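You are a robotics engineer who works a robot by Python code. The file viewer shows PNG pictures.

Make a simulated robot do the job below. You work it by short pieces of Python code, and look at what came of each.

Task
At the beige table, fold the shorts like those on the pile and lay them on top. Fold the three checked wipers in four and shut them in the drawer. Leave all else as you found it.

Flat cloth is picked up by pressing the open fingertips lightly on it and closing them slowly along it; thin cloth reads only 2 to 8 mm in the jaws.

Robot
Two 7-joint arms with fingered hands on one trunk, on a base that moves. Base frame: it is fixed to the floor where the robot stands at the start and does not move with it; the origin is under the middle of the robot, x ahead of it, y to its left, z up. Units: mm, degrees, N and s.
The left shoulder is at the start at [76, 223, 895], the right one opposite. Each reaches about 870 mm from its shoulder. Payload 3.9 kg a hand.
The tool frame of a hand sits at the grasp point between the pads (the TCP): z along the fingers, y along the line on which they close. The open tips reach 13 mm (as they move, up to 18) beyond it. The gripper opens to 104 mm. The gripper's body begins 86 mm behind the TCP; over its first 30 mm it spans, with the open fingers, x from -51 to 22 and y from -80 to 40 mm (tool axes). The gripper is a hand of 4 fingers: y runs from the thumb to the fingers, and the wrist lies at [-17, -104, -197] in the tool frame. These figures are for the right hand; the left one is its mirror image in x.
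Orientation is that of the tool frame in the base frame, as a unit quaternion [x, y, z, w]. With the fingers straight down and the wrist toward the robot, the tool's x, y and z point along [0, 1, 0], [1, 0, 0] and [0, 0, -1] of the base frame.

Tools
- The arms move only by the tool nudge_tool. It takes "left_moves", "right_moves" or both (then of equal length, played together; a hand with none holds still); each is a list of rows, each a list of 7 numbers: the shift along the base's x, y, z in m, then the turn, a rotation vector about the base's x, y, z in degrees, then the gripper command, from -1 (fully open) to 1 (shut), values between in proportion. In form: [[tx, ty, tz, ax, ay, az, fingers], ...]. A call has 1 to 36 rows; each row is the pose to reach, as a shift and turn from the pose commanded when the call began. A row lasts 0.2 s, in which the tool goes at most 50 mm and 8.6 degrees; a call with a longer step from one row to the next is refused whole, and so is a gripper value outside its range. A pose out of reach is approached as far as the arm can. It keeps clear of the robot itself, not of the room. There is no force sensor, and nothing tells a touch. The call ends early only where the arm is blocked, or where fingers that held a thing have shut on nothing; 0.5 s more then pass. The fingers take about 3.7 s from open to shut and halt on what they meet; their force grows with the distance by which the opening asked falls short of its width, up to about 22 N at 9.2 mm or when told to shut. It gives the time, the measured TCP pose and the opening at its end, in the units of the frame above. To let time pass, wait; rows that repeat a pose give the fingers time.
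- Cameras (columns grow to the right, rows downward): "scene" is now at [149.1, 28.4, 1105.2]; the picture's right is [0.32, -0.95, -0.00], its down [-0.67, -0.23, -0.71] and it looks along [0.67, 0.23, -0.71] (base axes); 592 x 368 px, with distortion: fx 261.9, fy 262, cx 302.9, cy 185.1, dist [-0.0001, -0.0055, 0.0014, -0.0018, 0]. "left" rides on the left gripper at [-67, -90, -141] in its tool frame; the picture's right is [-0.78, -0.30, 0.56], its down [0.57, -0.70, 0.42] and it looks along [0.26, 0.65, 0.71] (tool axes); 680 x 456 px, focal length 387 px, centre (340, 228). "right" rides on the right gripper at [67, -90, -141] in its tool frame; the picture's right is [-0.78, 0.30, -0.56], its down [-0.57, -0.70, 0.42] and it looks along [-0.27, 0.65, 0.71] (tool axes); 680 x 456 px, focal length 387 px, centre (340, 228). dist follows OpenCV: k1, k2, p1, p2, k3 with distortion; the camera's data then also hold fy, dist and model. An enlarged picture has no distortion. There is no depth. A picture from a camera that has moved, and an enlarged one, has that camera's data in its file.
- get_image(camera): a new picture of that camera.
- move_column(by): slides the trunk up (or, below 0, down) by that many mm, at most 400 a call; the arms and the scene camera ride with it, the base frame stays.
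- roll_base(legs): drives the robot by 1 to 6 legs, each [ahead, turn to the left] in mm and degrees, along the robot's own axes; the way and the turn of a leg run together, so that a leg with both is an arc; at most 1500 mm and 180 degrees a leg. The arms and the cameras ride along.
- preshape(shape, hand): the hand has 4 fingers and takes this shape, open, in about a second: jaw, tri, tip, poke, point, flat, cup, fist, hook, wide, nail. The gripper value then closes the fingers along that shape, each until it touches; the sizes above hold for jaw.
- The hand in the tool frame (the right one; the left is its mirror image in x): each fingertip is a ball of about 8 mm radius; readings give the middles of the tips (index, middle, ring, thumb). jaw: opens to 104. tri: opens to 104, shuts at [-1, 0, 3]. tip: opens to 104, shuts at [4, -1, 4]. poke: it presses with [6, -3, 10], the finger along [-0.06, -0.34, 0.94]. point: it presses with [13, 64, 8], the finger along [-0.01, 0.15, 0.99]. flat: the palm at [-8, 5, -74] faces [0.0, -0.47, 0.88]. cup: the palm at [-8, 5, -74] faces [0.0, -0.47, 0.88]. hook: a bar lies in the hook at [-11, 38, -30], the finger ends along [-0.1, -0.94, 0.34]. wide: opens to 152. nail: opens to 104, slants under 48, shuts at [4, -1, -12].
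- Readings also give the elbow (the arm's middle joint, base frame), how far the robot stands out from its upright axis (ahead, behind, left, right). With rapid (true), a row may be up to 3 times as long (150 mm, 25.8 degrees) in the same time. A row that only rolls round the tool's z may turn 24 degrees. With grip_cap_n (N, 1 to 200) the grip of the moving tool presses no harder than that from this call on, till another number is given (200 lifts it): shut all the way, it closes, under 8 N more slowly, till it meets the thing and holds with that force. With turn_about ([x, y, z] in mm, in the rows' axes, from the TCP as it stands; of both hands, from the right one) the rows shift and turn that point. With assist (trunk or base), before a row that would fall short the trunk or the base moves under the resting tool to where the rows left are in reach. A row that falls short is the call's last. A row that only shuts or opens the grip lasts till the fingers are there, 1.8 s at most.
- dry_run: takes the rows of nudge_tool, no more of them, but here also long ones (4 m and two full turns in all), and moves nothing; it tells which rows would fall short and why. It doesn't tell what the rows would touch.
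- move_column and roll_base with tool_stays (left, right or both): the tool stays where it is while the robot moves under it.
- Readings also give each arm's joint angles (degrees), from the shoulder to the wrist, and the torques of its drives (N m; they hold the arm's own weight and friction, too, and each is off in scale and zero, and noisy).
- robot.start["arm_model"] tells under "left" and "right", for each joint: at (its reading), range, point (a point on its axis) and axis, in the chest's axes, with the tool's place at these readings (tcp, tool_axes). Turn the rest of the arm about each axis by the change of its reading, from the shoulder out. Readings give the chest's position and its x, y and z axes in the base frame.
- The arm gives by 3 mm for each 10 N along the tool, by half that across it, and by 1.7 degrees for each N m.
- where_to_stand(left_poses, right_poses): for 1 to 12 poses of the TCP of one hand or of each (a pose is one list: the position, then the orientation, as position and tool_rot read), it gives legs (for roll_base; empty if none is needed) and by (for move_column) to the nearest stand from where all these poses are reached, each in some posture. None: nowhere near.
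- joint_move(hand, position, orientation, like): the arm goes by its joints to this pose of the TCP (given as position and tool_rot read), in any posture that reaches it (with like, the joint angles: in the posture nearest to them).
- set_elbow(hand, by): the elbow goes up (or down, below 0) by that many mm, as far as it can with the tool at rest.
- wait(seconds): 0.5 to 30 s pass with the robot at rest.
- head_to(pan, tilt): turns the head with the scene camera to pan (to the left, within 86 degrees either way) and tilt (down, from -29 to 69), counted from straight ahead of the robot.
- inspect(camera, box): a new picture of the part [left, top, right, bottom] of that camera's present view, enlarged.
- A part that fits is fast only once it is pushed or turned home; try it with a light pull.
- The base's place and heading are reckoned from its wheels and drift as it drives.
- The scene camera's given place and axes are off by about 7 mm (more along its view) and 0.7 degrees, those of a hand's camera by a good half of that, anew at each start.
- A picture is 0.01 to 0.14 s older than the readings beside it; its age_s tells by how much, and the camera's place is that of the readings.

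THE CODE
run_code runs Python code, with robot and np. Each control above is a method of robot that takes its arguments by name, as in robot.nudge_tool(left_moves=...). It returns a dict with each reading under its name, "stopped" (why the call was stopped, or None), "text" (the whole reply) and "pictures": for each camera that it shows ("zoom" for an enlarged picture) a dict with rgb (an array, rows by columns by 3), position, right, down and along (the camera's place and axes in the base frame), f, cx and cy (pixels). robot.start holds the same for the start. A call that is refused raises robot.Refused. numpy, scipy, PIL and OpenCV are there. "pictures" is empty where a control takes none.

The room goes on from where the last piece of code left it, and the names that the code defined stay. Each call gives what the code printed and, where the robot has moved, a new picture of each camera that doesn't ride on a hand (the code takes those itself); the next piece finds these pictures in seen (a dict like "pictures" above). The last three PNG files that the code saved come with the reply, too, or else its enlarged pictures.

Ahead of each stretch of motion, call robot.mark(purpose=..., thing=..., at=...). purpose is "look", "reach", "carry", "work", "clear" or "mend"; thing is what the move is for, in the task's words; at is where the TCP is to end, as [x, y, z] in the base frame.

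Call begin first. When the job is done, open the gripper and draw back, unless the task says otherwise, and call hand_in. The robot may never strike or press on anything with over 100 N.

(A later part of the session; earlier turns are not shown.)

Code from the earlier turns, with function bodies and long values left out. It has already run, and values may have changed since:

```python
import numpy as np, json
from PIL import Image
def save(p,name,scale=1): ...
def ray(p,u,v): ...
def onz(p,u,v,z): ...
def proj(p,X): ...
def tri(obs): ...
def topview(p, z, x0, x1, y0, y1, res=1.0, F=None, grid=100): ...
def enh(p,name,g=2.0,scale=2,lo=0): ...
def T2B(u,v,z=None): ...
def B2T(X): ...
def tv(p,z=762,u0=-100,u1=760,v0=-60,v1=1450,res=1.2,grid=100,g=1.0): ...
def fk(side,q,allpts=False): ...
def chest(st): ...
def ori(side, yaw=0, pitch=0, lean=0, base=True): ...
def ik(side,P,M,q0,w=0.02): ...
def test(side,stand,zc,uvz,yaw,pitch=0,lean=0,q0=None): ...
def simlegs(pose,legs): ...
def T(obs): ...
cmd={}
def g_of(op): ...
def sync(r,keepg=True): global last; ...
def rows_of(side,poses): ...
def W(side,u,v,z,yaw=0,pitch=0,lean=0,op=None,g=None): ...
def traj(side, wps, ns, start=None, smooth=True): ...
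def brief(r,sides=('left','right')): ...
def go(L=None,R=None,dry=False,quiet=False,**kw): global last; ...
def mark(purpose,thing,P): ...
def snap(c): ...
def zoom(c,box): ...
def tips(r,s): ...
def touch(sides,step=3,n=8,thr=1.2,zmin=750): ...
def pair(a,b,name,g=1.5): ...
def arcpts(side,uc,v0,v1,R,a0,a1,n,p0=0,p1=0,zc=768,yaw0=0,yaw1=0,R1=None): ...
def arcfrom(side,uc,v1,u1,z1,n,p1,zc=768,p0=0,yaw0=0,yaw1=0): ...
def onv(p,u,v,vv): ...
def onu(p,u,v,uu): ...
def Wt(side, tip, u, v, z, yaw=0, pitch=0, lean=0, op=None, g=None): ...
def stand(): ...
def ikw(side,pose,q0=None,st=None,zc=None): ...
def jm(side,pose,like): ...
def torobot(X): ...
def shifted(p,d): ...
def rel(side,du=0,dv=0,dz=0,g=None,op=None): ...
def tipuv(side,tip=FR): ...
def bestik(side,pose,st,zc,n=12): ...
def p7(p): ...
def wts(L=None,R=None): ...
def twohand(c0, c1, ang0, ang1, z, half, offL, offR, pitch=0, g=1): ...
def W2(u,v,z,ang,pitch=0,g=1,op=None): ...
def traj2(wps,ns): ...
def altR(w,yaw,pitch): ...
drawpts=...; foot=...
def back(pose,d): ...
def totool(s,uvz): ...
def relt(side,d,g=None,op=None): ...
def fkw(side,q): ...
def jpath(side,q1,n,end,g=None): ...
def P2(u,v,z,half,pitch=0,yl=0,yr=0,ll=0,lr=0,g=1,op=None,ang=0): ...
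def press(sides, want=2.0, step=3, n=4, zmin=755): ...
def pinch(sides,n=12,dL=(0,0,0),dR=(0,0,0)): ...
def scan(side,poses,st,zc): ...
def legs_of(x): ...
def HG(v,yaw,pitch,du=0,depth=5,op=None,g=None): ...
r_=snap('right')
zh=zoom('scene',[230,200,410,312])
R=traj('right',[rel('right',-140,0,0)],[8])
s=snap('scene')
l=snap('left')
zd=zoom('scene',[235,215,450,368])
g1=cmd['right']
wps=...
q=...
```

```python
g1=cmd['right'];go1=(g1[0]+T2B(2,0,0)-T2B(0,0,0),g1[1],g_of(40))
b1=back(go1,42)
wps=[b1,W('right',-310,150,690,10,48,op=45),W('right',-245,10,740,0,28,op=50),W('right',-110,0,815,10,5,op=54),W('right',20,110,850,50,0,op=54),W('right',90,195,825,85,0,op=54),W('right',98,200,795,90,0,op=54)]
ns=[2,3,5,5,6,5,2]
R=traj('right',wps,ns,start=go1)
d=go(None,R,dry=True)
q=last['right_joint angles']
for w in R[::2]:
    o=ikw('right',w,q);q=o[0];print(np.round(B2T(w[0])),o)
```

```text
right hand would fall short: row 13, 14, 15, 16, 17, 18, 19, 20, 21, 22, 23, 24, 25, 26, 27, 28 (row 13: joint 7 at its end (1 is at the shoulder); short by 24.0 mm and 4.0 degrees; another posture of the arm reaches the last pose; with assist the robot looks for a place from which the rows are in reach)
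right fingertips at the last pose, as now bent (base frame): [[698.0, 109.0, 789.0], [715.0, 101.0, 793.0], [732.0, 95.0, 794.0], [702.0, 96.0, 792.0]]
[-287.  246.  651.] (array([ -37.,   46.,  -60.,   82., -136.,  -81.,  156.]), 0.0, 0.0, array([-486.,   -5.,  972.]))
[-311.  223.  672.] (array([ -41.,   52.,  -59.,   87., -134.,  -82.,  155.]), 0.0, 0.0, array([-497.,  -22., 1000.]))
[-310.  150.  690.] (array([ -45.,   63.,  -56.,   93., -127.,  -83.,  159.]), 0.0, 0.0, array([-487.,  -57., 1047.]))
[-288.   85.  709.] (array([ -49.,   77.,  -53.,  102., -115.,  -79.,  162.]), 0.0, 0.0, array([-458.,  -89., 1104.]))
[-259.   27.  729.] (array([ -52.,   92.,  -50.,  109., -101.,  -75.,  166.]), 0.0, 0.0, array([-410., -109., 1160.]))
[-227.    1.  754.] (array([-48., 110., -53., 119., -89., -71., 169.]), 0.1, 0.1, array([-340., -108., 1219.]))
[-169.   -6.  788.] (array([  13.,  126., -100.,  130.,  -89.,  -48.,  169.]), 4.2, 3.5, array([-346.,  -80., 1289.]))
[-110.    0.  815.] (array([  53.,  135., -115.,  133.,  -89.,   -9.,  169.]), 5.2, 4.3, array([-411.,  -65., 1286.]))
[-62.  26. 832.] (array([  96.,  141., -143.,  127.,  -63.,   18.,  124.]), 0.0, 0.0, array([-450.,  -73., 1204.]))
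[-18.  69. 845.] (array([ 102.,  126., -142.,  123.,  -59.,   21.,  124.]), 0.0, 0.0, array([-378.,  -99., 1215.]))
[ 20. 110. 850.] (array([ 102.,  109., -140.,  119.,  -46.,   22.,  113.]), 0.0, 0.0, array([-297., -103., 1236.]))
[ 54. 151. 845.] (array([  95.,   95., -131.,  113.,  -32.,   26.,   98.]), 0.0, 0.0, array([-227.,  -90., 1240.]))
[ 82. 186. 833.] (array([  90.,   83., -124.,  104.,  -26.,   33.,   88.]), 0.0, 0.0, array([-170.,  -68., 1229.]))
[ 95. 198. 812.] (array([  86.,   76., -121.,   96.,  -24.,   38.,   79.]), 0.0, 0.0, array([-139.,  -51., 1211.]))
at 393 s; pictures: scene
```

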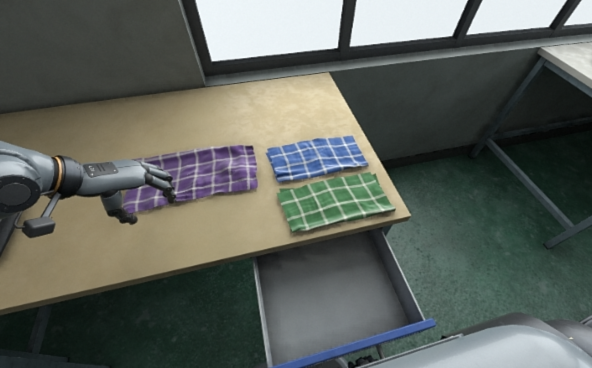

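```python
HP=np.array([[x,y,z] for x in (-51,25) for (y,z) in [(-45,12),(45,12),(-60,-45),(62,-45),(-80,-100),(40,-100)]]+[[90,-110,-160],[50,-70,-125],[90,-70,-125],[-17,-104,-250],[-65,-104,-197],[-17,-155,-197],[-17,-55,-197]],float)
def boxd(p,b):
    lo=np.array(b[0::2]);hi=np.array(b[1::2]);return np.linalg.norm(np.maximum(np.maximum(lo-p,p-hi),0))
BOX=dict(drawer=(-240,20,66,460,600,715),handle=(-280,-240,188,338,634,649),table=(0,710,20,1360,722,775))
def clear(side,P,M,boxes=BOX):
    H=HP*([1,1,1] if side=='right' else [-1,1,1]);pts=[B2T(P+M@h) for h in H]
    return {k:int(min(boxd(p,b) for p in pts)) for k,b in boxes.items()}
def showj(side,q0,q1,n=10):
    for i in range(n+1):
        q=np.array(q0)+(np.array(q1)-np.array(q0))*i/n;P,M=fkw(side,q);print(np.round(B2T(P)),clear(side,P,M))
qt=ikw('right',W('right',95,200,830,90,0),[21,52,-27,105,-94,74,122]);print(qt)
for mid in [W('right',-310,150,690,10,48),W('right',-300,30,740,5,35),W('right',-290,0,790,5,30)]:
    qa=ikw('right',mid,[-45,60,-50,95,-125,-80,155]);print('mid',qa);showj('right',qa[0],qt[0])
```

```text
(array([ 24.,  54., -23.,  88., -87.,  80., 107.]), 0.0, 0.0, array([-196.,  -42.,  999.]))
mid (array([ -47.,   62.,  -54.,   93., -129.,  -82.,  160.]), 0.0, 0.0, array([-493.,  -54., 1049.]))
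[-310.  154.  691.] {'drawer': 22, 'handle': 56, 'table': 262}
[-245.  144.  637.] {'drawer': 0, 'handle': 31, 'table': 201}
[-180.  134.  598.] {'drawer': 0, 'handle': 51, 'table': 148}
[-118.  128.  575.] {'drawer': 0, 'handle': 6, 'table': 98}
[-60. 126. 569.] {'drawer': 0, 'handle': 34, 'table': 55}
[ -9. 131. 579.] {'drawer': 0, 'handle': 75, 'table': 28}
[ 34. 141. 604.] {'drawer': 0, 'handle': 139, 'table': 5}
[ 67. 155. 644.] {'drawer': 0, 'handle': 205, 'table': 0}
[ 89. 172. 697.] {'drawer': 28, 'handle': 266, 'table': 0}
[ 99. 186. 760.] {'drawer': 55, 'handle': 322, 'table': 0}
[ 97. 195. 830.] {'drawer': 115, 'handle': 355, 'table': 42}
mid (array([ -57.,   89.,  -49.,  106., -109.,  -81.,  167.]), 0.0, 0.0, array([-427., -105., 1160.]))
[-302.   34.  739.] {'drawer': 44, 'handle': 152, 'table': 256}
[-250.   32.  686.] {'drawer': 1, 'handle': 135, 'table': 201}
[-195.   33.  646.] {'drawer': 0, 'handle': 116, 'table': 147}
[-138.   38.  621.] {'drawer': 0, 'handle': 94, 'table': 87}
[-83.  50. 610.] {'drawer': 0, 'handle': 94, 'table': 50}
[-32.  68. 615.] {'drawer': 0, 'handle': 122, 'table': 0}
[ 13.  91. 634.] {'drawer': 0, 'handle': 166, 'table': 0}
[ 50. 118. 667.] {'drawer': 0, 'handle': 218, 'table': 0}
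[ 77. 147. 712.] {'drawer': 14, 'handle': 275, 'table': 0}
[ 93. 173. 767.] {'drawer': 55, 'handle': 320, 'table': 0}
[ 97. 195. 830.] {'drawer': 115, 'handle': 355, 'table': 42}
mid (array([ -13.,  109., -101.,  116., -101.,  -89.,  169.]), 1.2, 1.0, array([-344., -110., 1213.]))
[-290.    2.  792.] {'drawer': 95, 'handle': 202, 'table': 249}
[-247.   21.  727.] {'drawer': 21, 'handle': 160, 'table': 195}
[-197.   42.  678.] {'drawer': 0, 'handle': 134, 'table': 140}
[-142.   64.  645.] {'drawer': 0, 'handle': 114, 'table': 80}
[-87.  86. 629.] {'drawer': 0, 'handle': 100, 'table': 35}
[-33. 109. 631.] {'drawer': 0, 'handle': 120, 'table': 0}
[ 14. 131. 648.] {'drawer': 0, 'handle': 167, 'table': 0}
[ 53. 152. 680.] {'drawer': 0, 'handle': 222, 'table': 0}
[ 80. 171. 722.] {'drawer': 21, 'handle': 281, 'table': 0}
[ 95. 186. 774.] {'drawer': 63, 'handle': 325, 'table': 0}
[ 97. 195. 830.] {'drawer': 115, 'handle': 355, 'table': 42}
at 393 s; pictures: none, as the robot has not moved
```

```python
def tryp(wps,ns,show=False):
    R=traj('right',wps,ns,start=go1)
    d=robot.dry_run(right_moves=rows_of('right',R))
    cl=[min(clear('right',p[0],p[1]).values()) for p in R[4:-3]]
    print(d['text'].split('\n')[0][:170],'| clear',min(cl))
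    if show:
        q=last['right_joint angles']
        for w in R[::2]:
            o=ikw('right',w,q);q=o[0];print(np.round(B2T(w[0])),o,clear('right',w[0],w[1]))
    return R
end=[W('right',20,140,840,40,0,op=54),W('right',90,195,825,85,0,op=54),W('right',98,200,795,90,0,op=54)]
for y1,y2,vv in [(0,-15,110),(-5,-30,80),(0,-20,150),(-10,-35,40)]:
    wps=[b1,W('right',-318,(240+vv)/2-20,700,y1+5,46,op=45),W('right',-280,vv,752,y2,30,op=50),W('right',-120,vv+10,785,y2/2,10,op=54)]+end
    R=tryp(wps,[2,3,5,5,7,6,2],show=(vv==110))
```

```text
right hand would fall short: row 15, 27, 28, 29, 30 (row 15: joint 4 at its end (1 is at the shoulder); short by 4.0 mm and 1.0 degrees; another posture of the arm reache | clear 29
[-286.  246.  650.] (array([ -37.,   46.,  -60.,   82., -136.,  -81.,  156.]), 0.0, 0.0, array([-486.,   -5.,  971.])) {'drawer': 0, 'handle': 29, 'table': 242}
[-313.  221.  675.] (array([ -43.,   52.,  -59.,   88., -133.,  -83.,  154.]), 0.0, 0.0, array([-501.,  -21., 1003.])) {'drawer': 26, 'handle': 46, 'table': 267}
[-318.  155.  700.] (array([ -49.,   62.,  -56.,   96., -124.,  -83.,  156.]), 0.0, 0.0, array([-500.,  -52., 1055.])) {'drawer': 35, 'handle': 64, 'table': 273}
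[-307.  131.  723.] (array([ -55.,   68.,  -53.,  107., -113.,  -81.,  153.]), 0.0, 0.0, array([-497.,  -66., 1090.])) {'drawer': 36, 'handle': 70, 'table': 263}
[-290.  115.  743.] (array([ -59.,   73.,  -50.,  117., -102.,  -79.,  148.]), 0.0, 0.0, array([-491.,  -75., 1118.])) {'drawer': 43, 'handle': 81, 'table': 241}
[-261.  107.  759.] (array([-61.,  82., -47., 128., -90., -75., 143.]), 0.0, 0.0, array([-464.,  -91., 1146.])) {'drawer': 50, 'handle': 93, 'table': 210}
[-189.  112.  772.] (array([-56.,  93., -40., 139., -69., -66., 134.]), 0.0, 0.0, array([-407., -109., 1170.])) {'drawer': 31, 'handle': 108, 'table': 138}
[-120.  120.  785.] (array([-63.,  82., -15., 141., -49., -44., 114.]), 8.3, 3.4, array([-450.,  -97., 1149.])) {'drawer': 50, 'handle': 146, 'table': 70}
[-73. 125. 803.] (array([-63., 101.,  -1., 141., -33., -36., 113.]), 6.9, 1.5, array([-363., -111., 1202.])) {'drawer': 70, 'handle': 187, 'table': 31}
[-32. 131. 824.] (array([-63., 101.,  12., 141.,  -4., -25.,  83.]), 1.8, 0.3, array([-358., -111., 1205.])) {'drawer': 92, 'handle': 229, 'table': 39}
[  4. 136. 838.] (array([-63., 108.,  24., 138.,  32., -17.,  51.]), 0.0, 0.0, array([-320., -105., 1227.])) {'drawer': 109, 'handle': 266, 'table': 50}
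[ 35. 146. 840.] (array([-46., 129.,   7., 129.,  35.,   3.,  53.]), 0.0, 0.0, array([-244.,  -62., 1287.])) {'drawer': 112, 'handle': 294, 'table': 52}
[ 63. 168. 836.] (array([-54., 143.,  14., 118.,  34.,  18.,  52.]), 0.0, 0.0, array([-188.,  -19., 1302.])) {'drawer': 109, 'handle': 316, 'table': 49}
[ 83. 189. 829.] (array([-63., 144.,  24., 108.,  15.,  26.,  59.]), 10.7, 3.0, array([-174.,  -20., 1282.])) {'drawer': 106, 'handle': 336, 'table': 42}
[ 95. 198. 813.] (array([-63., 144.,  24., 109.,  16.,  26.,  50.]), 30.9, 8.3, array([-174.,  -20., 1282.])) {'drawer': 98, 'handle': 345, 'table': 26}
right hand would fall short: row 27, 28, 29, 30 (row 27: joint 1, 2 at its end (1 is at the shoulder); short by 7.0 mm and 4.0 degrees; another posture of the arm reaches | clear 26
right hand would fall short: row 15, 16, 17, 18, 19, 20, 21, 22, 23, 24, 25 (row 15: joint 4 at its end (1 is at the shoulder); short by 20.0 mm and 3.0 degrees; another  | clear 27
every row is in reach | clear 25
at 393 s; pictures: scene
```

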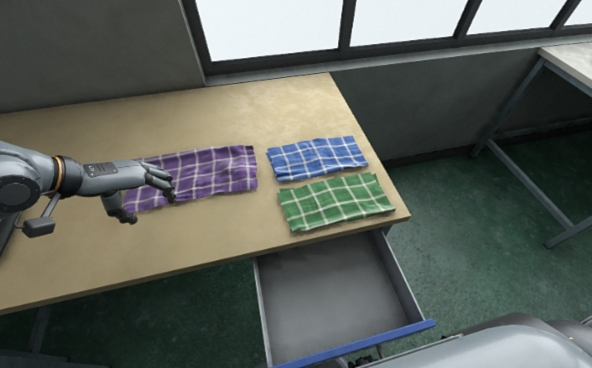

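```python
def path_clear(side,q0,q1,n=20):
    cs=[];zs_=[];Ps=[]
    for i in range(n+1):
        q=np.array(q0)+(np.array(q1)-np.array(q0))*i/n;P,M=fkw(side,q);cs.append(min(clear(side,P,M).values()));zs_.append(P[2]);Ps.append(P)
    Ps=np.array(Ps);ln=np.linalg.norm(np.diff(Ps,axis=0),axis=1).sum()
    d=Ps[-1]-Ps[0];d/=np.linalg.norm(d);dev=np.linalg.norm((Ps-Ps[0])-np.outer((Ps-Ps[0])@d,d),axis=1).max()
    return min(cs),int(min(zs_)),int(ln),int(dev)
for tn,tp in [('T',W('right',95,200,830,90,0)),('T2',W('right',70,170,880,80,0))]:
  for br,q0 in [('neg',[21,52,-27,105,86,-74,-58]),('pos',[21,52,-27,105,-94,74,122])]:
    qt=ikw('right',tp,q0)[0]
    for mid in [(-300,110,740,-10,35),(-280,90,775,-15,28),(-230,70,790,-10,20),(-230,-20,790,-10,20)]:
        qa=ikw('right',W('right',*mid),[-55,70,-50,115,-105,-80,148])[0]
        print(tn,br,qt,mid,qa,path_clear('right',qa,qt))
# drawer poses, both branches
for q0 in ([21,52,-27,105,86,-74,-58],[21,52,-27,105,-94,74,122]):
    q=q0
    for w in [W('right',98,200,767,90),W('right',98,200,905,90),W('right',-20,160,900,90),W('right',-110,125,830,90),W('right',-110,115,750,90),W('right',-110,180,690,90,-8),W('right',-110,245,640,90,-12)]:
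        o=ikw('right',w,q);q=o[0];print(np.round(B2T(w[0])),o)
```

```text
T neg [ 22.  56. -23. 111.  91. -79. -52.] (-300, 110, 740, -10, 35) [ -59.   73.  -52.  114. -104.  -81.  150.] (0, 663, 707, 260)
T neg [ 22.  56. -23. 111.  91. -79. -52.] (-280, 90, 775, -15, 28) [-63.  86. -49. 128. -91. -82. 148.] (0, 685, 662, 237)
T neg [ 22.  56. -23. 111.  91. -79. -52.] (-230, 70, 790, -10, 20) [-55. 110. -50. 138. -76. -78. 153.] (0, 725, 613, 222)
T neg [ 22.  56. -23. 111.  91. -79. -52.] (-230, -20, 790, -10, 20) [  26.  122. -130.  129.  -87.  -67.  169.] (0, 746, 589, 202)
T pos [ 24.  54. -23.  88. -87.  80. 107.] (-300, 110, 740, -10, 35) [ -59.   73.  -52.  114. -104.  -81.  150.] (0, 613, 582, 175)
T pos [ 24.  54. -23.  88. -87.  80. 107.] (-280, 90, 775, -15, 28) [-63.  86. -49. 128. -91. -82. 148.] (0, 656, 526, 151)
T pos [ 24.  54. -23.  88. -87.  80. 107.] (-230, 70, 790, -10, 20) [-55. 110. -50. 138. -76. -78. 153.] (0, 699, 441, 114)
T pos [ 24.  54. -23.  88. -87.  80. 107.] (-230, -20, 790, -10, 20) [  26.  122. -130.  129.  -87.  -67.  169.] (0, 668, 524, 144)
T2 neg [ 13.  63. -10. 121.  93. -78. -41.] (-300, 110, 740, -10, 35) [ -59.   73.  -52.  114. -104.  -81.  150.] (0, 694, 688, 257)
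T2 neg [ 13.  63. -10. 121.  93. -78. -41.] (-280, 90, 775, -15, 28) [-63.  86. -49. 128. -91. -82. 148.] (0, 717, 626, 228)
T2 neg [ 13.  63. -10. 121.  93. -78. -41.] (-230, 70, 790, -10, 20) [-55. 110. -50. 138. -76. -78. 153.] (0, 760, 555, 205)
T2 neg [ 13.  63. -10. 121.  93. -78. -41.] (-230, -20, 790, -10, 20) [  26.  122. -130.  129.  -87.  -67.  169.] (0, 773, 545, 186)
T2 pos [ 16.  61. -13.  99. -84.  79. 118.] (-300, 110, 740, -10, 35) [ -59.   73.  -52.  114. -104.  -81.  150.] (0, 642, 569, 173)
T2 pos [ 16.  61. -13.  99. -84.  79. 118.] (-280, 90, 775, -15, 28) [-63.  86. -49. 128. -91. -82. 148.] (0, 687, 508, 150)
T2 pos [ 16.  61. -13.  99. -84.  79. 118.] (-230, 70, 790, -10, 20) [-55. 110. -50. 138. -76. -78. 153.] (0, 727, 425, 116)
T2 pos [ 16.  61. -13.  99. -84.  79. 118.] (-230, -20, 790, -10, 20) [  26.  122. -130.  129.  -87.  -67.  169.] (0, 690, 523, 154)
[ 98. 200. 767.] (array([ 21.,  52., -27., 105.,  86., -74., -58.]), 0.0, 0.0, array([-208.,  -38.,  985.]))
[ 98. 200. 905.] (array([ 27.,  59., -18., 114.,  97., -84., -46.]), 0.0, 0.0, array([-191.,  -58., 1030.]))
[-20. 160. 900.] (array([ -4.,  61.,   7., 135.,  99., -87., -47.]), 0.0, 0.0, array([-312.,  -83., 1009.]))
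[-110.  125.  830.] (array([-50.,  89.,  27., 141., 113., -54., -68.]), 0.1, 0.0, array([-388., -113., 1168.]))
[-110.  115.  750.] (array([-32.,  82.,  -2., 134., 101., -52., -72.]), 0.0, 0.0, array([-379., -112., 1112.]))
[-110.  180.  690.] (array([-17.,  64., -27., 134.,  63., -59., -51.]), 0.0, 0.0, array([-368.,  -82., 1010.]))
[-110.  245.  640.] (array([-10.,  49., -42., 126.,  43., -64., -43.]), 0.0, 0.0, array([-351.,  -33.,  942.]))
[ 98. 200. 767.] (array([ 22.,  50., -26.,  82., -90.,  76., 101.]), 0.0, 0.0, array([-200.,  -29.,  979.]))
[ 98. 200. 905.] (array([ 29.,  57., -20.,  92., -83.,  86., 114.]), 0.0, 0.0, array([-181.,  -49., 1024.]))
[-20. 160. 900.] (array([ -1.,  63.,   2., 114., -81.,  86., 113.]), 0.0, 0.0, array([-301.,  -85., 1015.]))
[-110.  125.  830.] (array([-30.,  56.,  14., 122., -86.,  83.,  99.]), 0.0, 0.0, array([-420.,  -68., 1007.]))
[-110.  115.  750.] (array([-29.,  52.,   5., 112., -92.,  78.,  89.]), 0.0, 0.0, array([-423.,  -53.,  986.]))
[-110.  180.  690.] (array([ -21.,   46.,   -9.,  114., -112.,   73.,  101.]), 0.0, 0.0, array([-400.,  -30.,  949.]))
[-110.  245.  640.] (array([ -15.,   37.,  -21.,  110., -128.,   71.,  109.]), 0.0, 0.0, array([-376.,    6.,  912.]))
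at 393 s; pictures: none, as the robot has not moved
```

```python
res=[]
fin=T2B(98,200,795)
Ts=[]
for tp in [(60,170,900,80),(20,120,880,70),(-20,100,850,60),(-60,80,830,60),(-60,20,830,50),(-100,60,800,60),(0,150,930,80),(-100,0,800,60),(-40,120,900,70)]:
    for q0 in ([10,55,-15,100,-88,78,115],[-20,55,5,115,-86,70,115]):
        w=W('right',*tp);o=ikw('right',w,q0)
        if o[1]<1: Ts.append((tp,w,o[0]))
for mid in [(-280,90,775,-15,28),(-230,70,790,-10,20),(-270,50,810,-20,28),(-240,30,830,-20,22),(-290,30,760,-20,32),(-300,-20,720,-20,38),(-250,0,780,-20,25),(-200,20,790,-20,15)]:
    wm=W('right',*mid);oa=ikw('right',wm,[-55,75,-45,120,-100,-80,148])
    for tp,w,qt in Ts:
        c=path_clear('right',oa[0],qt,12)
        tot=np.linalg.norm(wm[0]-b1[0])+c[2]+np.linalg.norm(w[0]-fin)
        if c[0]>=22 and min(mid[2],tp[2])-c[1]<50: res.append((int(tot),mid,oa[1],list(oa[0]),tp,list(qt),c))
res.sort(key=lambda x:x[0])
for x in res[:14]: print(x[0],x[1],x[2],np.array(x[3]),x[4],np.array(x[5]),x[6])
```

```text
at 393 s; pictures: none, as the robot has not moved
```

```python
res=[]
for mid in [(-280,90,775,-15,28),(-230,70,790,-10,20),(-270,50,810,-20,28),(-240,30,830,-20,22),(-290,30,760,-20,32),(-300,-20,720,-20,38),(-250,0,780,-20,25),(-200,20,790,-20,15),(-300,-50,690,-15,42),(-250,-50,690,-15,30)]:
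    wm=W('right',*mid);oa=ikw('right',wm,[-55,75,-45,120,-100,-80,148])
    for tp,w,qt in Ts:
        c=path_clear('right',oa[0],qt,12)
        tot=np.linalg.norm(wm[0]-b1[0])+c[2]+np.linalg.norm(w[0]-fin)
        if c[0]>=15: res.append((int(tot),mid,oa[1],list(oa[0]),tp,list(qt),c,min(mid[2],tp[2])-c[1]))
res.sort(key=lambda x:x[0])
for x in res[:24]: print(x[0],x[1],x[2],np.array(x[3]),x[4],np.array(x[5]),x[6],x[7])
```

```text
887 (-240, 30, 830, -20, 22) 2.4 [-63. 122. -49. 141. -70. -92. 166.] (-40, 120, 900, 70) [-17.  56.  19. 120. -87.  84. 124.] (15, 768, 420, 142) 62
at 393 s; pictures: none, as the robot has not moved
```

```python
seq=[W('right',98,200,767,90),W('right',98,200,905,90),W('right',-20,165,895,90),W('right',-110,135,820,90),W('right',-110,120,750,90),W('right',-110,180,690,90,-8),W('right',-110,245,640,90,-12),W('right',-110,260,760,90,0),W('right',-40,230,850,90,0),W('right',265,200,800,90),W('right',265,200,767,90),W('right',240,200,905,90),W('right',-20,330,895,90),W('right',-110,390,780,90),W('right',-110,270,655,90,20)]
for y1,y2,vv,zz in [(-10,-35,40,752),(-10,-35,70,752),(-5,-25,20,745),(-10,-40,100,752),(0,-20,0,720)]:
  for e in ([W('right',20,140,840,40,0,op=54),W('right',90,195,825,85,0,op=54)],[W('right',60,150,840,10,0,op=54),W('right',98,200,815,60,0,op=54)]):
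    wps=[b1,W('right',-318,(240+vv)/2-20,700,y1+5,46,op=45),W('right',-280,vv,zz,y2,30,op=50),W('right',-120,vv+10,785,y2/2,10,op=54)]+e+[W('right',98,200,795,90,0,op=54)]
    d=robot.dry_run(right_moves=rows_of('right',wps+seq))
    print((y1,y2,vv,zz),d['text'].split('\n')[0][:200])
print(d.keys())
```

```text
(-10, -35, 40, 752) every row is in reach
(-10, -35, 40, 752) every row is in reach
(-10, -35, 70, 752) right hand would fall short: row 6, 7, 8, 9, 13, 14, 15, 17, 18, 19, 20, 21, 22 (row 6: joint 1, 2 at its end (1 is at the shoulder); short by 21.0 mm and 10.0 degrees; another posture of the arm reac
(-10, -35, 70, 752) right hand would fall short: row 6, 7, 8, 9, 13, 14, 15, 17, 18, 19, 20, 21, 22 (row 6: joint 1 at its end (1 is at the shoulder); short by 38.0 mm and 29.0 degrees; another posture of the arm reaches
(-5, -25, 20, 745) every row is in reach
(-5, -25, 20, 745) every row is in reach
(-10, -40, 100, 752) right hand would fall short: row 4, 5, 6, 7, 8, 9, 13, 14, 15, 17, 18, 19, 20, 21, 22 (row 4: joint 4 at its end (1 is at the shoulder); short by 16.0 mm and 3.0 degrees; another posture of the arm re
(-10, -40, 100, 752) right hand would fall short: row 4, 5, 6 (row 4: joint 4 at its end (1 is at the shoulder); short by 16.0 mm and 3.0 degrees; another posture of the arm reaches the last pose; with assist the robot lo
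(0, -20, 0, 720) every row is in reach
(0, -20, 0, 720) every row is in reach
dict_keys(['stopped', 'text', 'every row is in reach', 'right fingertips at the last pose, as now bent (base frame)', 'pictures'])
at 393 s; pictures: scene
```

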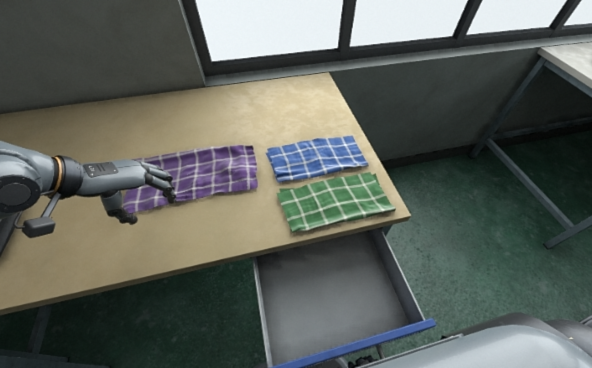

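```python
go1=(np.array(last['right_position'],float),cmd['right'][1],g_of(40));b1=back(go1,42)
y1,y2,vv,zz=(-5,-25,15,745)
wps=[b1,W('right',-318,110,700,0,46,op=45),W('right',-280,vv,zz,y2,30,op=50),W('right',-120,vv+10,788,y2/2,10,op=54),W('right',20,135,842,40,0,op=56),W('right',90,192,828,83,0,op=58),W('right',98,197,800,90,0,op=58)]
R=traj('right',wps,[2,4,4,5,7,6,2],start=go1)
d=go(None,[go1]+R,dry=True)
print([min(clear('right',p[0],p[1]).values()) for p in R])
if d['text'].startswith('every'):
    mark('clear','drawer',b1[0]);r=go(None,[go1],quiet=True);print(r['right_opening'])
    r=go(None,R[:2],quiet=True)
    mark('reach','green wiper',T2B(98,197,767));r=go(None,R[2:])
    r_=snap('right');l=snap('left');pair(l,drawpts(r_,foot('right',758)),'h.png',1.3)
    Image.fromarray(tv(r_,758,-20,200,40,360,0.4,50,1.3)).save('tv.png')
```

```text
right hand would fall short: row 28, 29, 30, 31 (row 28: joint 1, 2 at its end (1 is at the shoulder); short by 4.0 mm and 2.0 degrees; another posture of the arm reaches the last pose; with assist the robot looks for a place from which the rows are in reach)
right fingertips at the last pose, as now bent (base frame): [[698.0, 106.0, 794.0], [714.0, 98.0, 798.0], [731.0, 92.0, 799.0], [702.0, 93.0, 797.0]]
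[0, 12, 26, 35, 39, 39, 31, 29, 44, 61, 50, 32, 35, 44, 53, 49, 36, 35, 42, 49, 52, 55, 54, 53, 51, 48, 45, 41, 30, 13]
at 393 s; pictures: scene
```

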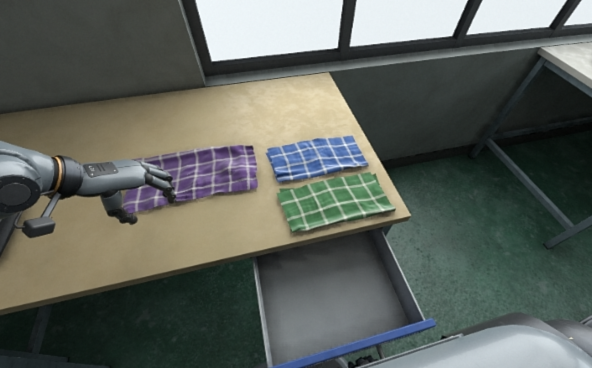

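```python
res=[]
Ts=[]
for tp in [(95,197,830,90),(85,190,860,88),(60,170,900,80),(20,120,880,70)]:
    for q0 in ([10,55,-15,100,-88,78,115],[15,60,-12,118,92,-78,-45]):
        w=W('right',*tp);o=ikw('right',w,q0)
        if o[1]<1: Ts.append((tp,w,o[0]))
for mid in [(-120,25,790,-12,10),(-130,20,830,-15,10),(-80,30,840,-10,5),(-160,0,810,-15,12),(-40,50,860,0,5)]:
    wm=W('right',*mid)
    for qq in ([-55,105,-30,135,-55,-50,135],[-45,80,0,135,-25,-25,100]):
        oa=ikw('right',wm,qq)
        for tp,w,qt in Ts:
            c=path_clear('right',oa[0],qt,12)
            tot=np.linalg.norm(wm[0]-b1[0])+c[2]+np.linalg.norm(w[0]-fin)
            if c[0]>=15: res.append((int(tot),mid,oa[1],list(oa[0]),tp,list(qt),c,min(mid[2],tp[2])-c[1]))
res.sort(key=lambda x:x[0])
for x in res[:30]: print(x[0],x[1],x[2],np.array(x[3]),x[4],np.array(x[5]),x[6],x[7])
```

```text
625 (-40, 50, 860, 0, 5) 0.0 [ -4. 141. -51. 139. -51. -22. 169.] (95, 197, 830, 90) [ 23.  51. -20.  88. -90.  83. 107.] (40, 829, 212, 17) 1
642 (-40, 50, 860, 0, 5) 0.0 [ -4. 141. -51. 139. -51. -22. 169.] (85, 190, 860, 88) [ 21.  54. -17.  93. -88.  84. 111.] (48, 837, 197, 23) 23
684 (-40, 50, 860, 0, 5) 0.0 [ -4. 141. -51. 139. -51. -22. 169.] (60, 170, 900, 80) [ 14.  61.  -9. 102. -85.  82. 121.] (52, 843, 191, 46) 17
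693 (-40, 50, 860, 0, 5) 29.5 [-63.  79.  17. 141.  11. -30.  67.] (20, 120, 880, 70) [ -8.  61.   9. 130.  90. -79. -38.] (42, 835, 175, 45) 25
730 (-80, 30, 840, -10, 5) 37.0 [-63.  65.   8. 141.  -5. -34.  72.] (95, 197, 830, 90) [ 23.  51. -20.  88. -90.  83. 107.] (32, 810, 343, 67) 20
730 (-40, 50, 860, 0, 5) 29.5 [-63.  79.  17. 141.  11. -30.  67.] (60, 170, 900, 80) [ 12.  63.  -7. 124.  94. -80. -39.] (37, 829, 237, 55) 31
731 (-80, 30, 840, -10, 5) 5.7 [ -5. 139. -61. 141. -51. -30. 169.] (60, 170, 900, 80) [ 14.  61.  -9. 102. -85.  82. 121.] (19, 813, 263, 70) 27
740 (-40, 50, 860, 0, 5) 0.0 [ -4. 141. -51. 139. -51. -22. 169.] (20, 120, 880, 70) [ -5.  62.   6. 109. -86.  78. 122.] (46, 838, 222, 72) 22
745 (-40, 50, 860, 0, 5) 29.5 [-63.  79.  17. 141.  11. -30.  67.] (95, 197, 830, 90) [ 23.  51. -20.  88. -90.  83. 107.] (42, 829, 332, 108) 1
763 (-80, 30, 840, -10, 5) 5.7 [ -5. 139. -61. 141. -51. -30. 169.] (20, 120, 880, 70) [ -8.  61.   9. 130.  90. -79. -38.] (49, 834, 271, 104) 6
764 (-80, 30, 840, -10, 5) 37.0 [-63.  65.   8. 141.  -5. -34.  72.] (85, 190, 860, 88) [ 21.  54. -17.  93. -88.  84. 111.] (32, 810, 345, 57) 30
776 (-40, 50, 860, 0, 5) 29.5 [-63.  79.  17. 141.  11. -30.  67.] (85, 190, 860, 88) [ 21.  54. -17.  93. -88.  84. 111.] (58, 838, 331, 99) 22
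778 (-80, 30, 840, -10, 5) 5.7 [ -5. 139. -61. 141. -51. -30. 169.] (20, 120, 880, 70) [ -5.  62.   6. 109. -86.  78. 122.] (16, 811, 286, 98) 29
785 (-130, 20, 830, -15, 10) 50.0 [-63.  36.  -1. 141. -22. -34.  59.] (95, 197, 830, 90) [ 23.  51. -20.  88. -90.  83. 107.] (24, 791, 425, 64) 39
792 (-120, 25, 790, -12, 10) 20.9 [-63.  36.  -0. 141. -11. -33.  48.] (95, 197, 830, 90) [ 23.  51. -20.  88. -90.  83. 107.] (26, 776, 449, 65) 14
817 (-130, 20, 830, -15, 10) 50.0 [-63.  36.  -1. 141. -22. -34.  59.] (85, 190, 860, 88) [ 21.  54. -17.  93. -88.  84. 111.] (36, 791, 425, 62) 39
818 (-80, 30, 840, -10, 5) 37.0 [-63.  65.   8. 141.  -5. -34.  72.] (60, 170, 900, 80) [ 14.  61.  -9. 102. -85.  82. 121.] (32, 810, 350, 36) 30
826 (-120, 25, 790, -12, 10) 20.9 [-63.  36.  -0. 141. -11. -33.  48.] (85, 190, 860, 88) [ 21.  54. -17.  93. -88.  84. 111.] (30, 776, 451, 63) 14
827 (-80, 30, 840, -10, 5) 37.0 [-63.  65.   8. 141.  -5. -34.  72.] (20, 120, 880, 70) [ -5.  62.   6. 109. -86.  78. 122.] (32, 810, 335, 33) 30
828 (-40, 50, 860, 0, 5) 29.5 [-63.  79.  17. 141.  11. -30.  67.] (60, 170, 900, 80) [ 14.  61.  -9. 102. -85.  82. 121.] (58, 838, 335, 70) 22
830 (-80, 30, 840, -10, 5) 5.7 [ -5. 139. -61. 141. -51. -30. 169.] (60, 170, 900, 80) [ 12.  63.  -7. 124.  94. -80. -39.] (55, 834, 362, 141) 6
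830 (-40, 50, 860, 0, 5) 0.0 [ -4. 141. -51. 139. -51. -22. 169.] (20, 120, 880, 70) [ -8.  61.   9. 130.  90. -79. -38.] (68, 858, 312, 121) 2
836 (-130, 20, 830, -15, 10) 50.0 [-63.  36.  -1. 141. -22. -34.  59.] (20, 120, 880, 70) [ -5.  62.   6. 109. -86.  78. 122.] (48, 791, 371, 54) 39
840 (-130, 20, 830, -15, 10) 7.4 [  65.  144. -142.  141.  -69.  -25.  148.] (20, 120, 880, 70) [ -8.  61.   9. 130.  90. -79. -38.] (34, 824, 375, 116) 6
840 (-80, 30, 840, -10, 5) 5.7 [ -5. 139. -61. 141. -51. -30. 169.] (85, 190, 860, 88) [ 20.  58. -17. 115.  92. -81. -48.] (24, 832, 421, 164) 8
847 (-120, 25, 790, -12, 10) 0.0 [-37. 132. -44. 139. -51. -55. 166.] (60, 170, 900, 80) [ 12.  63.  -7. 124.  94. -80. -39.] (16, 792, 423, 155) -2
848 (-120, 25, 790, -12, 10) 20.9 [-63.  36.  -0. 141. -11. -33.  48.] (20, 120, 880, 70) [ -5.  62.   6. 109. -86.  78. 122.] (37, 776, 400, 56) 14
851 (-40, 50, 860, 0, 5) 29.5 [-63.  79.  17. 141.  11. -30.  67.] (20, 120, 880, 70) [ -5.  62.   6. 109. -86.  78. 122.] (58, 838, 333, 64) 22
857 (-130, 20, 830, -15, 10) 50.0 [-63.  36.  -1. 141. -22. -34.  59.] (60, 170, 900, 80) [ 14.  61.  -9. 102. -85.  82. 121.] (43, 791, 417, 65) 39
868 (-120, 25, 790, -12, 10) 20.9 [-63.  36.  -0. 141. -11. -33.  48.] (60, 170, 900, 80) [ 14.  61.  -9. 102. -85.  82. 121.] (36, 776, 444, 65) 14
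at 393 s; pictures: none, as the robot has not moved
```

```python
wps=[b1,W('right',-318,110,700,0,46,op=45),W('right',-280,15,745,-22,30,op=50),W('right',-150,15,800,-12,12,op=56),W('right',-55,45,855,0,4,op=58)]
R=traj('right',wps,[2,4,4,4,3],start=go1)
d=go(None,[go1]+R,dry=True)
print([min(clear('right',p[0],p[1]).values()) for p in R])
if d['text'].startswith('every'):
    mark('clear','drawer',b1[0]);r=go(None,[go1],quiet=True);print(r['right_opening'])
    r=go(None,R)
    Tg=W('right',95,197,835,90,0)
    qt=ikw('right',Tg,[23,51,-20,88,-90,83,107])[0];print(qt)
    showj('right',last['right_joint angles'],qt)
```

```text
every row is in reach
right fingertips at the last pose, as now bent (base frame): [[526.0, -8.0, 850.0], [518.0, -24.0, 854.0], [512.0, -41.0, 854.0], [513.0, -11.0, 852.0]]
[0, 12, 26, 35, 39, 39, 31, 28, 41, 61, 52, 40, 50, 66, 78, 66, 71]
0.0
t 397.3 stopped None
right uvz [-56.42  44.4  855.5 ] err [-1.52 -0.25  0.5 ] aerr [ 0.01  0.08 -0.36] op 56.9
   tips [[9.5, 36.8, 4.4], [-9.8, 37.2, 3.7], [-33.0, 36.9, 0.3], [-1.2, -37.1, 3.5]] 
   q [-1.3, 141.8, -56.5, 140.2, -56.0, -22.5, 171.3] tq [5.61, 10.42, 3.1, -1.66, 0.28, -0.86, -0.25] elb [-322.02  -25.08 1357.2 ]
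base [-411.87  394.99] 0.5000000000000018 chest z 1148.1
[ 23.  51. -19.  89. -90.  83. 107.]
[-59.  44. 855.] {'drawer': 124, 'handle': 263, 'table': 72}
[-44.  67. 840.] {'drawer': 112, 'handle': 253, 'table': 53}
[-27.  86. 830.] {'drawer': 103, 'handle': 252, 'table': 42}
[ -8. 104. 824.] {'drawer': 96, 'handle': 258, 'table': 36}
[ 13. 118. 822.] {'drawer': 94, 'handle': 271, 'table': 33}
[ 34. 131. 823.] {'drawer': 96, 'handle': 288, 'table': 33}
[ 54. 143. 825.] {'drawer': 98, 'handle': 306, 'table': 34}
[ 71. 155. 829.] {'drawer': 102, 'handle': 325, 'table': 37}
[ 85. 168. 833.] {'drawer': 109, 'handle': 341, 'table': 41}
[ 94. 182. 836.] {'drawer': 117, 'handle': 353, 'table': 46}
[ 97. 200. 839.] {'drawer': 123, 'handle': 359, 'table': 51}
at 397 s; pictures: scene
```

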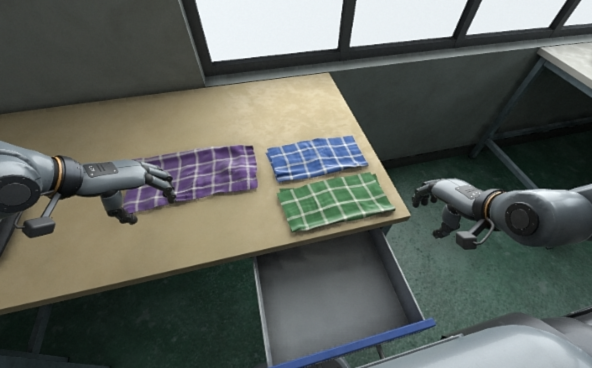

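```python
zd=zoom('scene',[235,215,450,368])
Image.fromarray(tv(zd,700,-300,60,40,480,0.8,50,1.6)).save('tv0.png')
mark('reach','green wiper',T2B(98,197,767))
r=jm('right',Tg,qt)
r_=snap('right');l=snap('left');pair(l,drawpts(r_,foot('right',758)),'h.png',1.3)
Image.fromarray(tv(r_,757,-20,350,40,360,0.5,50,1.3)).save('tv.png')
```

```text
t 401.1 stopped None
right uvz [ 95.07 196.92 835.2 ] err [ 0.05 -0.1   0.2 ] aerr [ 0.11 -0.01 -0.08] op 56.9
   tips [[9.5, 36.8, 4.4], [-9.8, 37.2, 3.7], [-33.0, 36.9, 0.3], [-1.2, -37.1, 3.5]] 
   q [22.5, 52.8, -20.5, 89.5, -88.2, 81.6, 107.3] tq [13.26, 9.7, 7.82, 3.95, 1.39, -0.27, -0.29] elb [-215.35  -41.28  991.8 ]
base [-411.77  395.02] 0.5000000000000018 chest z 1148.1
at 401 s; pictures: scene, tv0.png, h.png, tv.png
```

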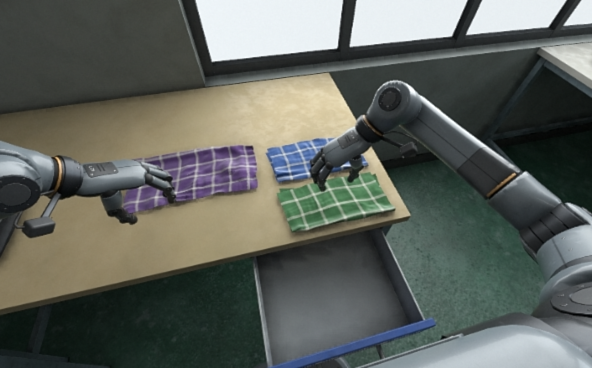

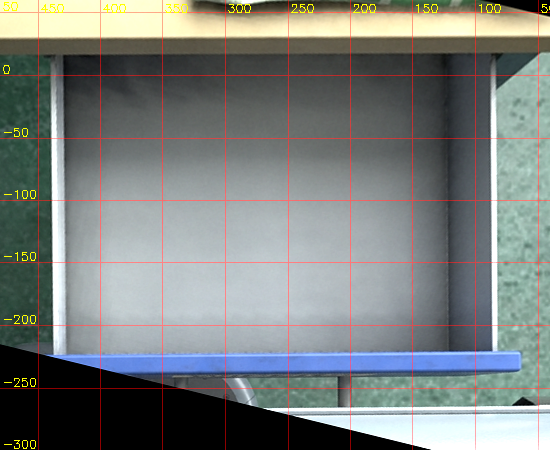

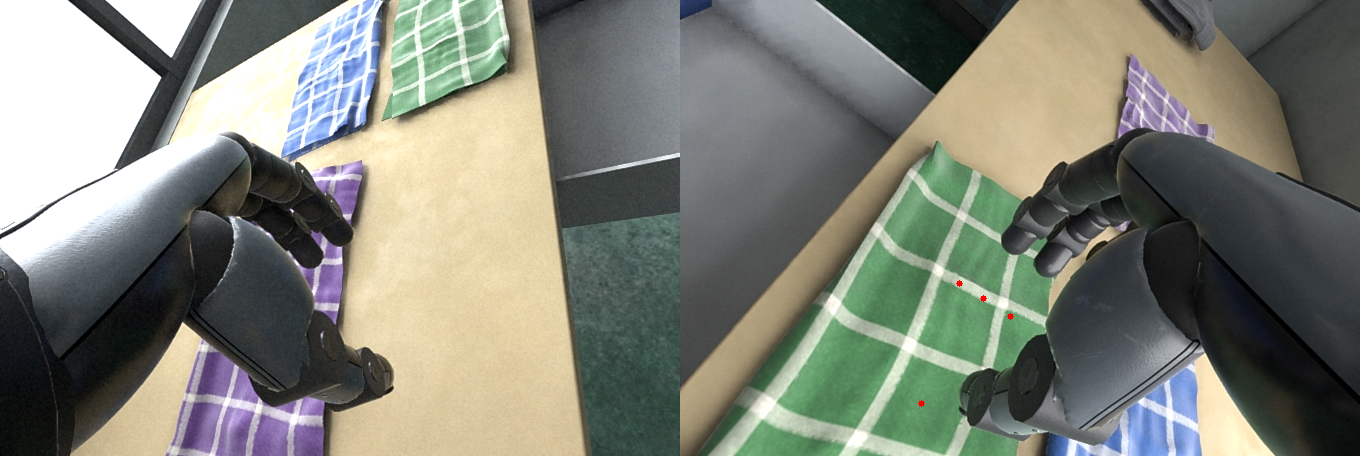

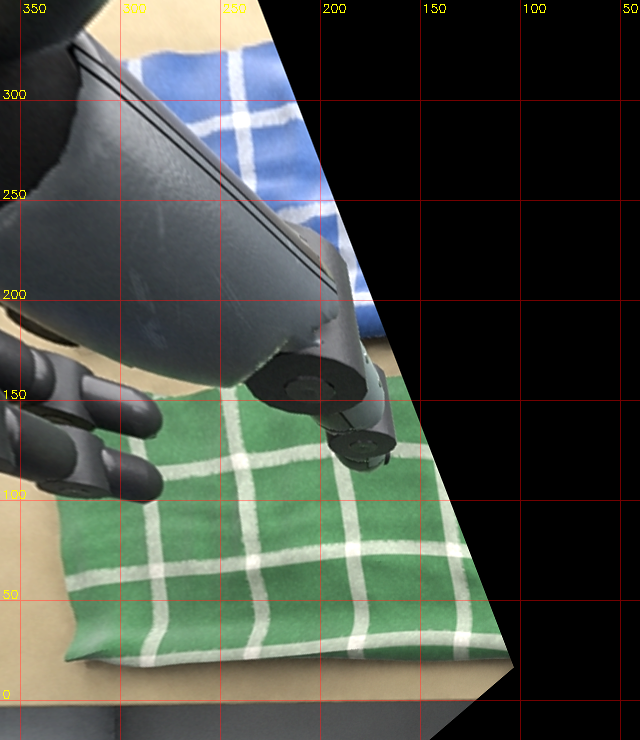

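```python
pR=W('right',88,185,768,94,0,0,op=60)
R=traj('right',[W('right',88,185.5,782,94,0,0,op=60),pR],[3,2])
r=go(None,R)
press(['right'],want=3.0)
r_=snap('right');enh(r_,'h.png',1.4,1.3)
```

```text
t 402.4 stopped None
right uvz [ 88.23 184.44 767.9 ] err [ 0.09 -0.59 -0.1 ] aerr [-0.01 -0.11 -0.06] op 58.9
   tips [[9.5, 36.8, 4.4], [-9.8, 37.2, 3.7], [-33.0, 36.9, 0.3], [0.3, -38.1, 2.7]] 
   q [19.9, 50.4, -24.0, 82.8, -89.2, 79.0, 95.9] tq [13.08, 9.56, 7.87, 4.77, 1.35, -0.1, -0.26] elb [-224.49  -32.9   976.3 ]
base [-411.77  395.02] 0.5000000000000018 chest z 1148.1
right cmd z 762.0 meas 765.4
at 404 s; pictures: scene, h.png
```

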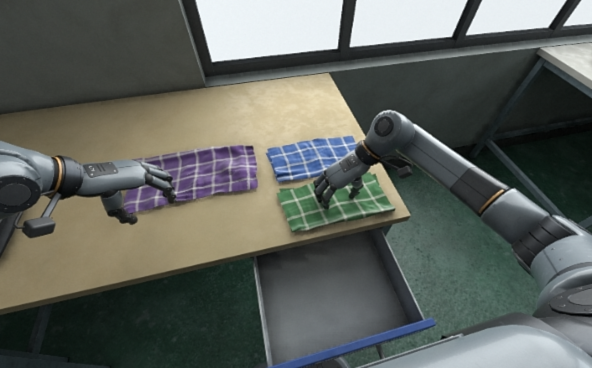

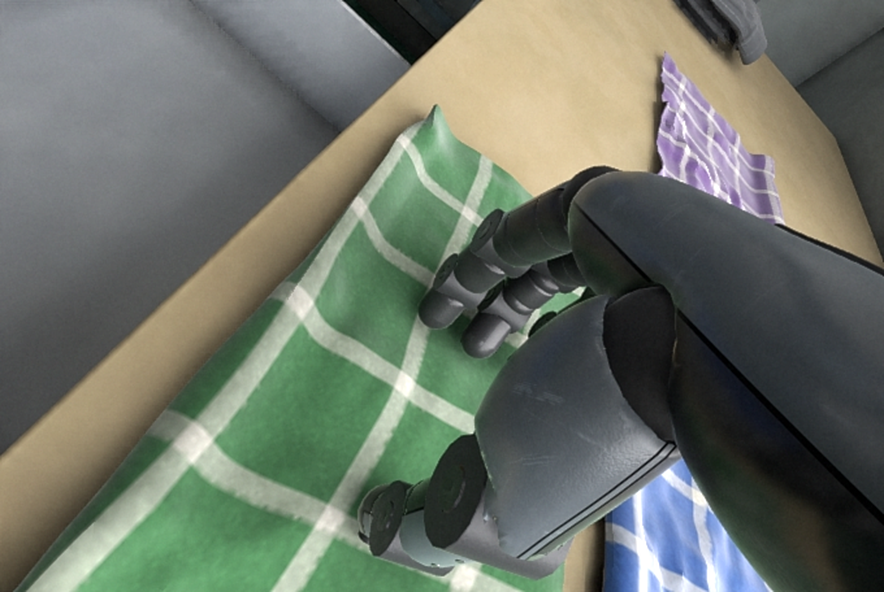

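```python
t=[B2T(x) for x in tips(last,'right')];print(np.round(t))
for p in [(403,385),(327,520),(435,282),(465,418)]: print(np.round(B2T(onz(r_,p[0]/1.3,p[1]/1.3,756))))
mark('work','green wiper',T2B(88,185,905))
r=pinch(['right'],13);print(last['right_fingertips'])
r_=snap('right');l=snap('left');pair(l,r_,'h.png',1.3)
z=zoom('scene',[260,140,420,240]);enh(z,'z.png',1.3,1.6)
```

```text
[[ 76. 221. 761.]
 [ 97. 223. 762.]
 [119. 224. 765.]
 [ 91. 147. 763.]]
[ 77. 184. 756.]
[ 75. 133. 756.]
[ 68. 234. 756.]
[105. 189. 756.]
{'right': 11.8}
[[7.9, 12.8, 2.7], [-10.6, 12.3, 2.8], [-30.0, 9.7, 0.1], [1.5, -3.1, -1.1]]
at 407 s; pictures: scene, h.png, z.png
```

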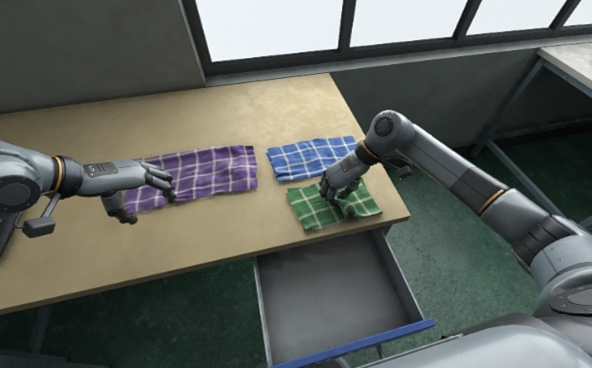

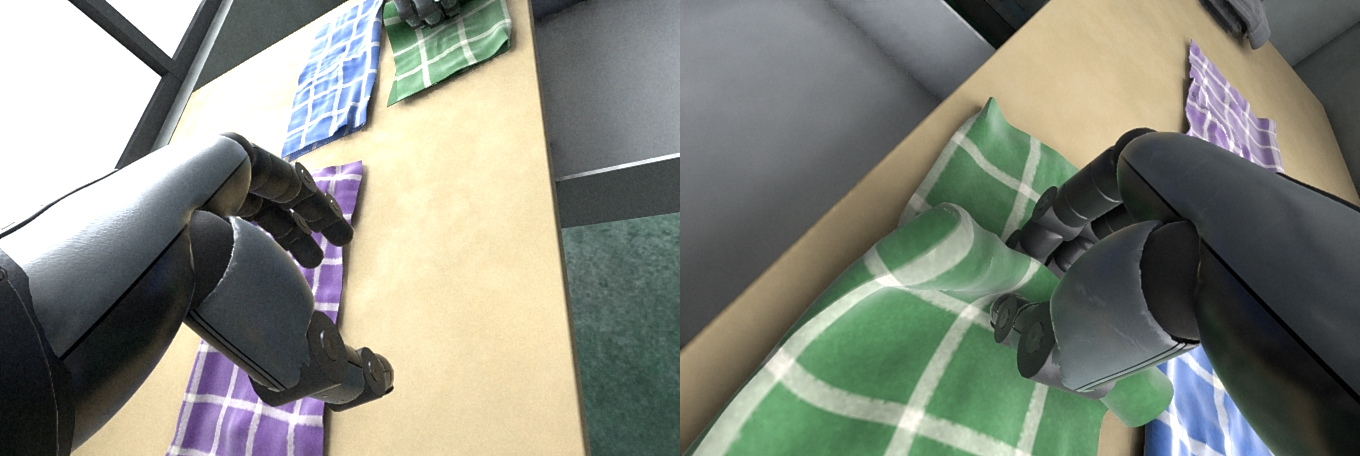

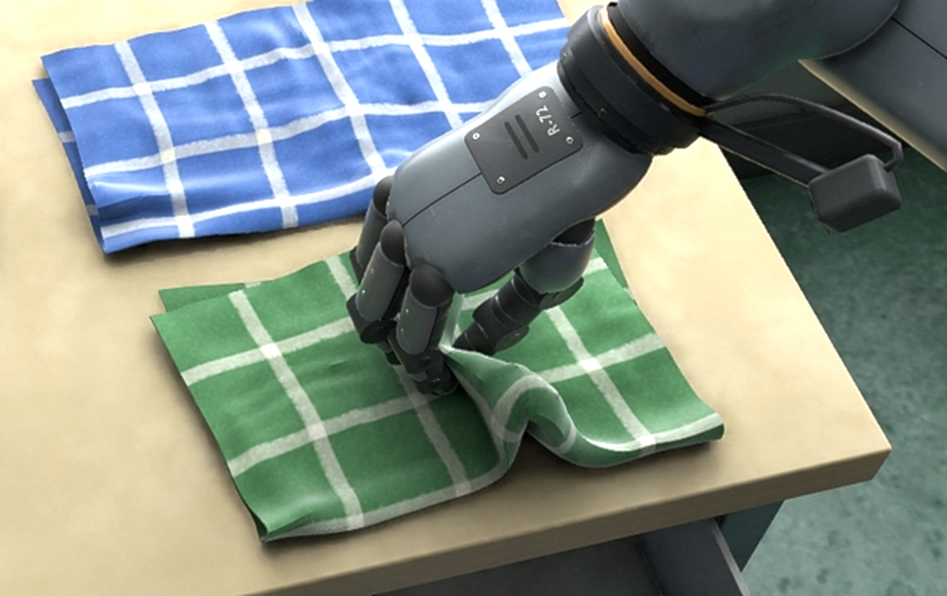

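```python
wps=[rel('right',0,0,22),W('right',80,185,865,92,0,0,g=1),W('right',40,178,905,90,0,0,g=1),W('right',-60,160,900,90,0,0,g=1),W('right',-105,150,850,90,0,0,g=1)]
R=traj('right',wps,[2,3,2,3,3])
lay=[W('right',-110,128,765,90,-5,0,g=1),W('right',-110,180,700,90,-10,0,g=1),W('right',-110,245,640,90,-14,0,g=1)]
d=go(None,R+lay,dry=True)
if d['text'].startswith('every'):
    mark('carry','green wiper',T2B(-110,245,640));r=go(None,R)
    r_=snap('right');l=snap('left');pair(l,r_,'h.png',1.5)
    z=zoom('scene',[280,200,460,340]);enh(z,'z.png',1.6,1.8)
```

```text
every row is in reach
right fingertips at the last pose, as now bent (base frame): [[510.0, 209.0, 634.0], [529.0, 204.0, 634.0], [546.0, 196.0, 638.0], [513.0, 193.0, 642.0]]
t 410.2 stopped None
right uvz [-104.82  149.63  849.7 ] err [ 0.09 -0.4  -0.3 ] aerr [-0.01 -0.11 -0.08] op 10.7
   tips [[8.6, 12.5, 3.5], [-10.6, 12.3, 2.8], [-29.8, 8.3, -0.5], [1.5, -3.1, -1.1]] 
   q [-28.5, 62.1, 12.1, 125.3, -82.9, 78.5, 103.8] tq [4.48, 9.83, 6.68, 3.49, 1.48, -0.13, -0.19] elb [-420.46  -81.91 1028.1 ]
base [-411.77  395.02] 0.5000000000000018 chest z 1148.0
at 411 s; pictures: scene, h.png, z.png
```

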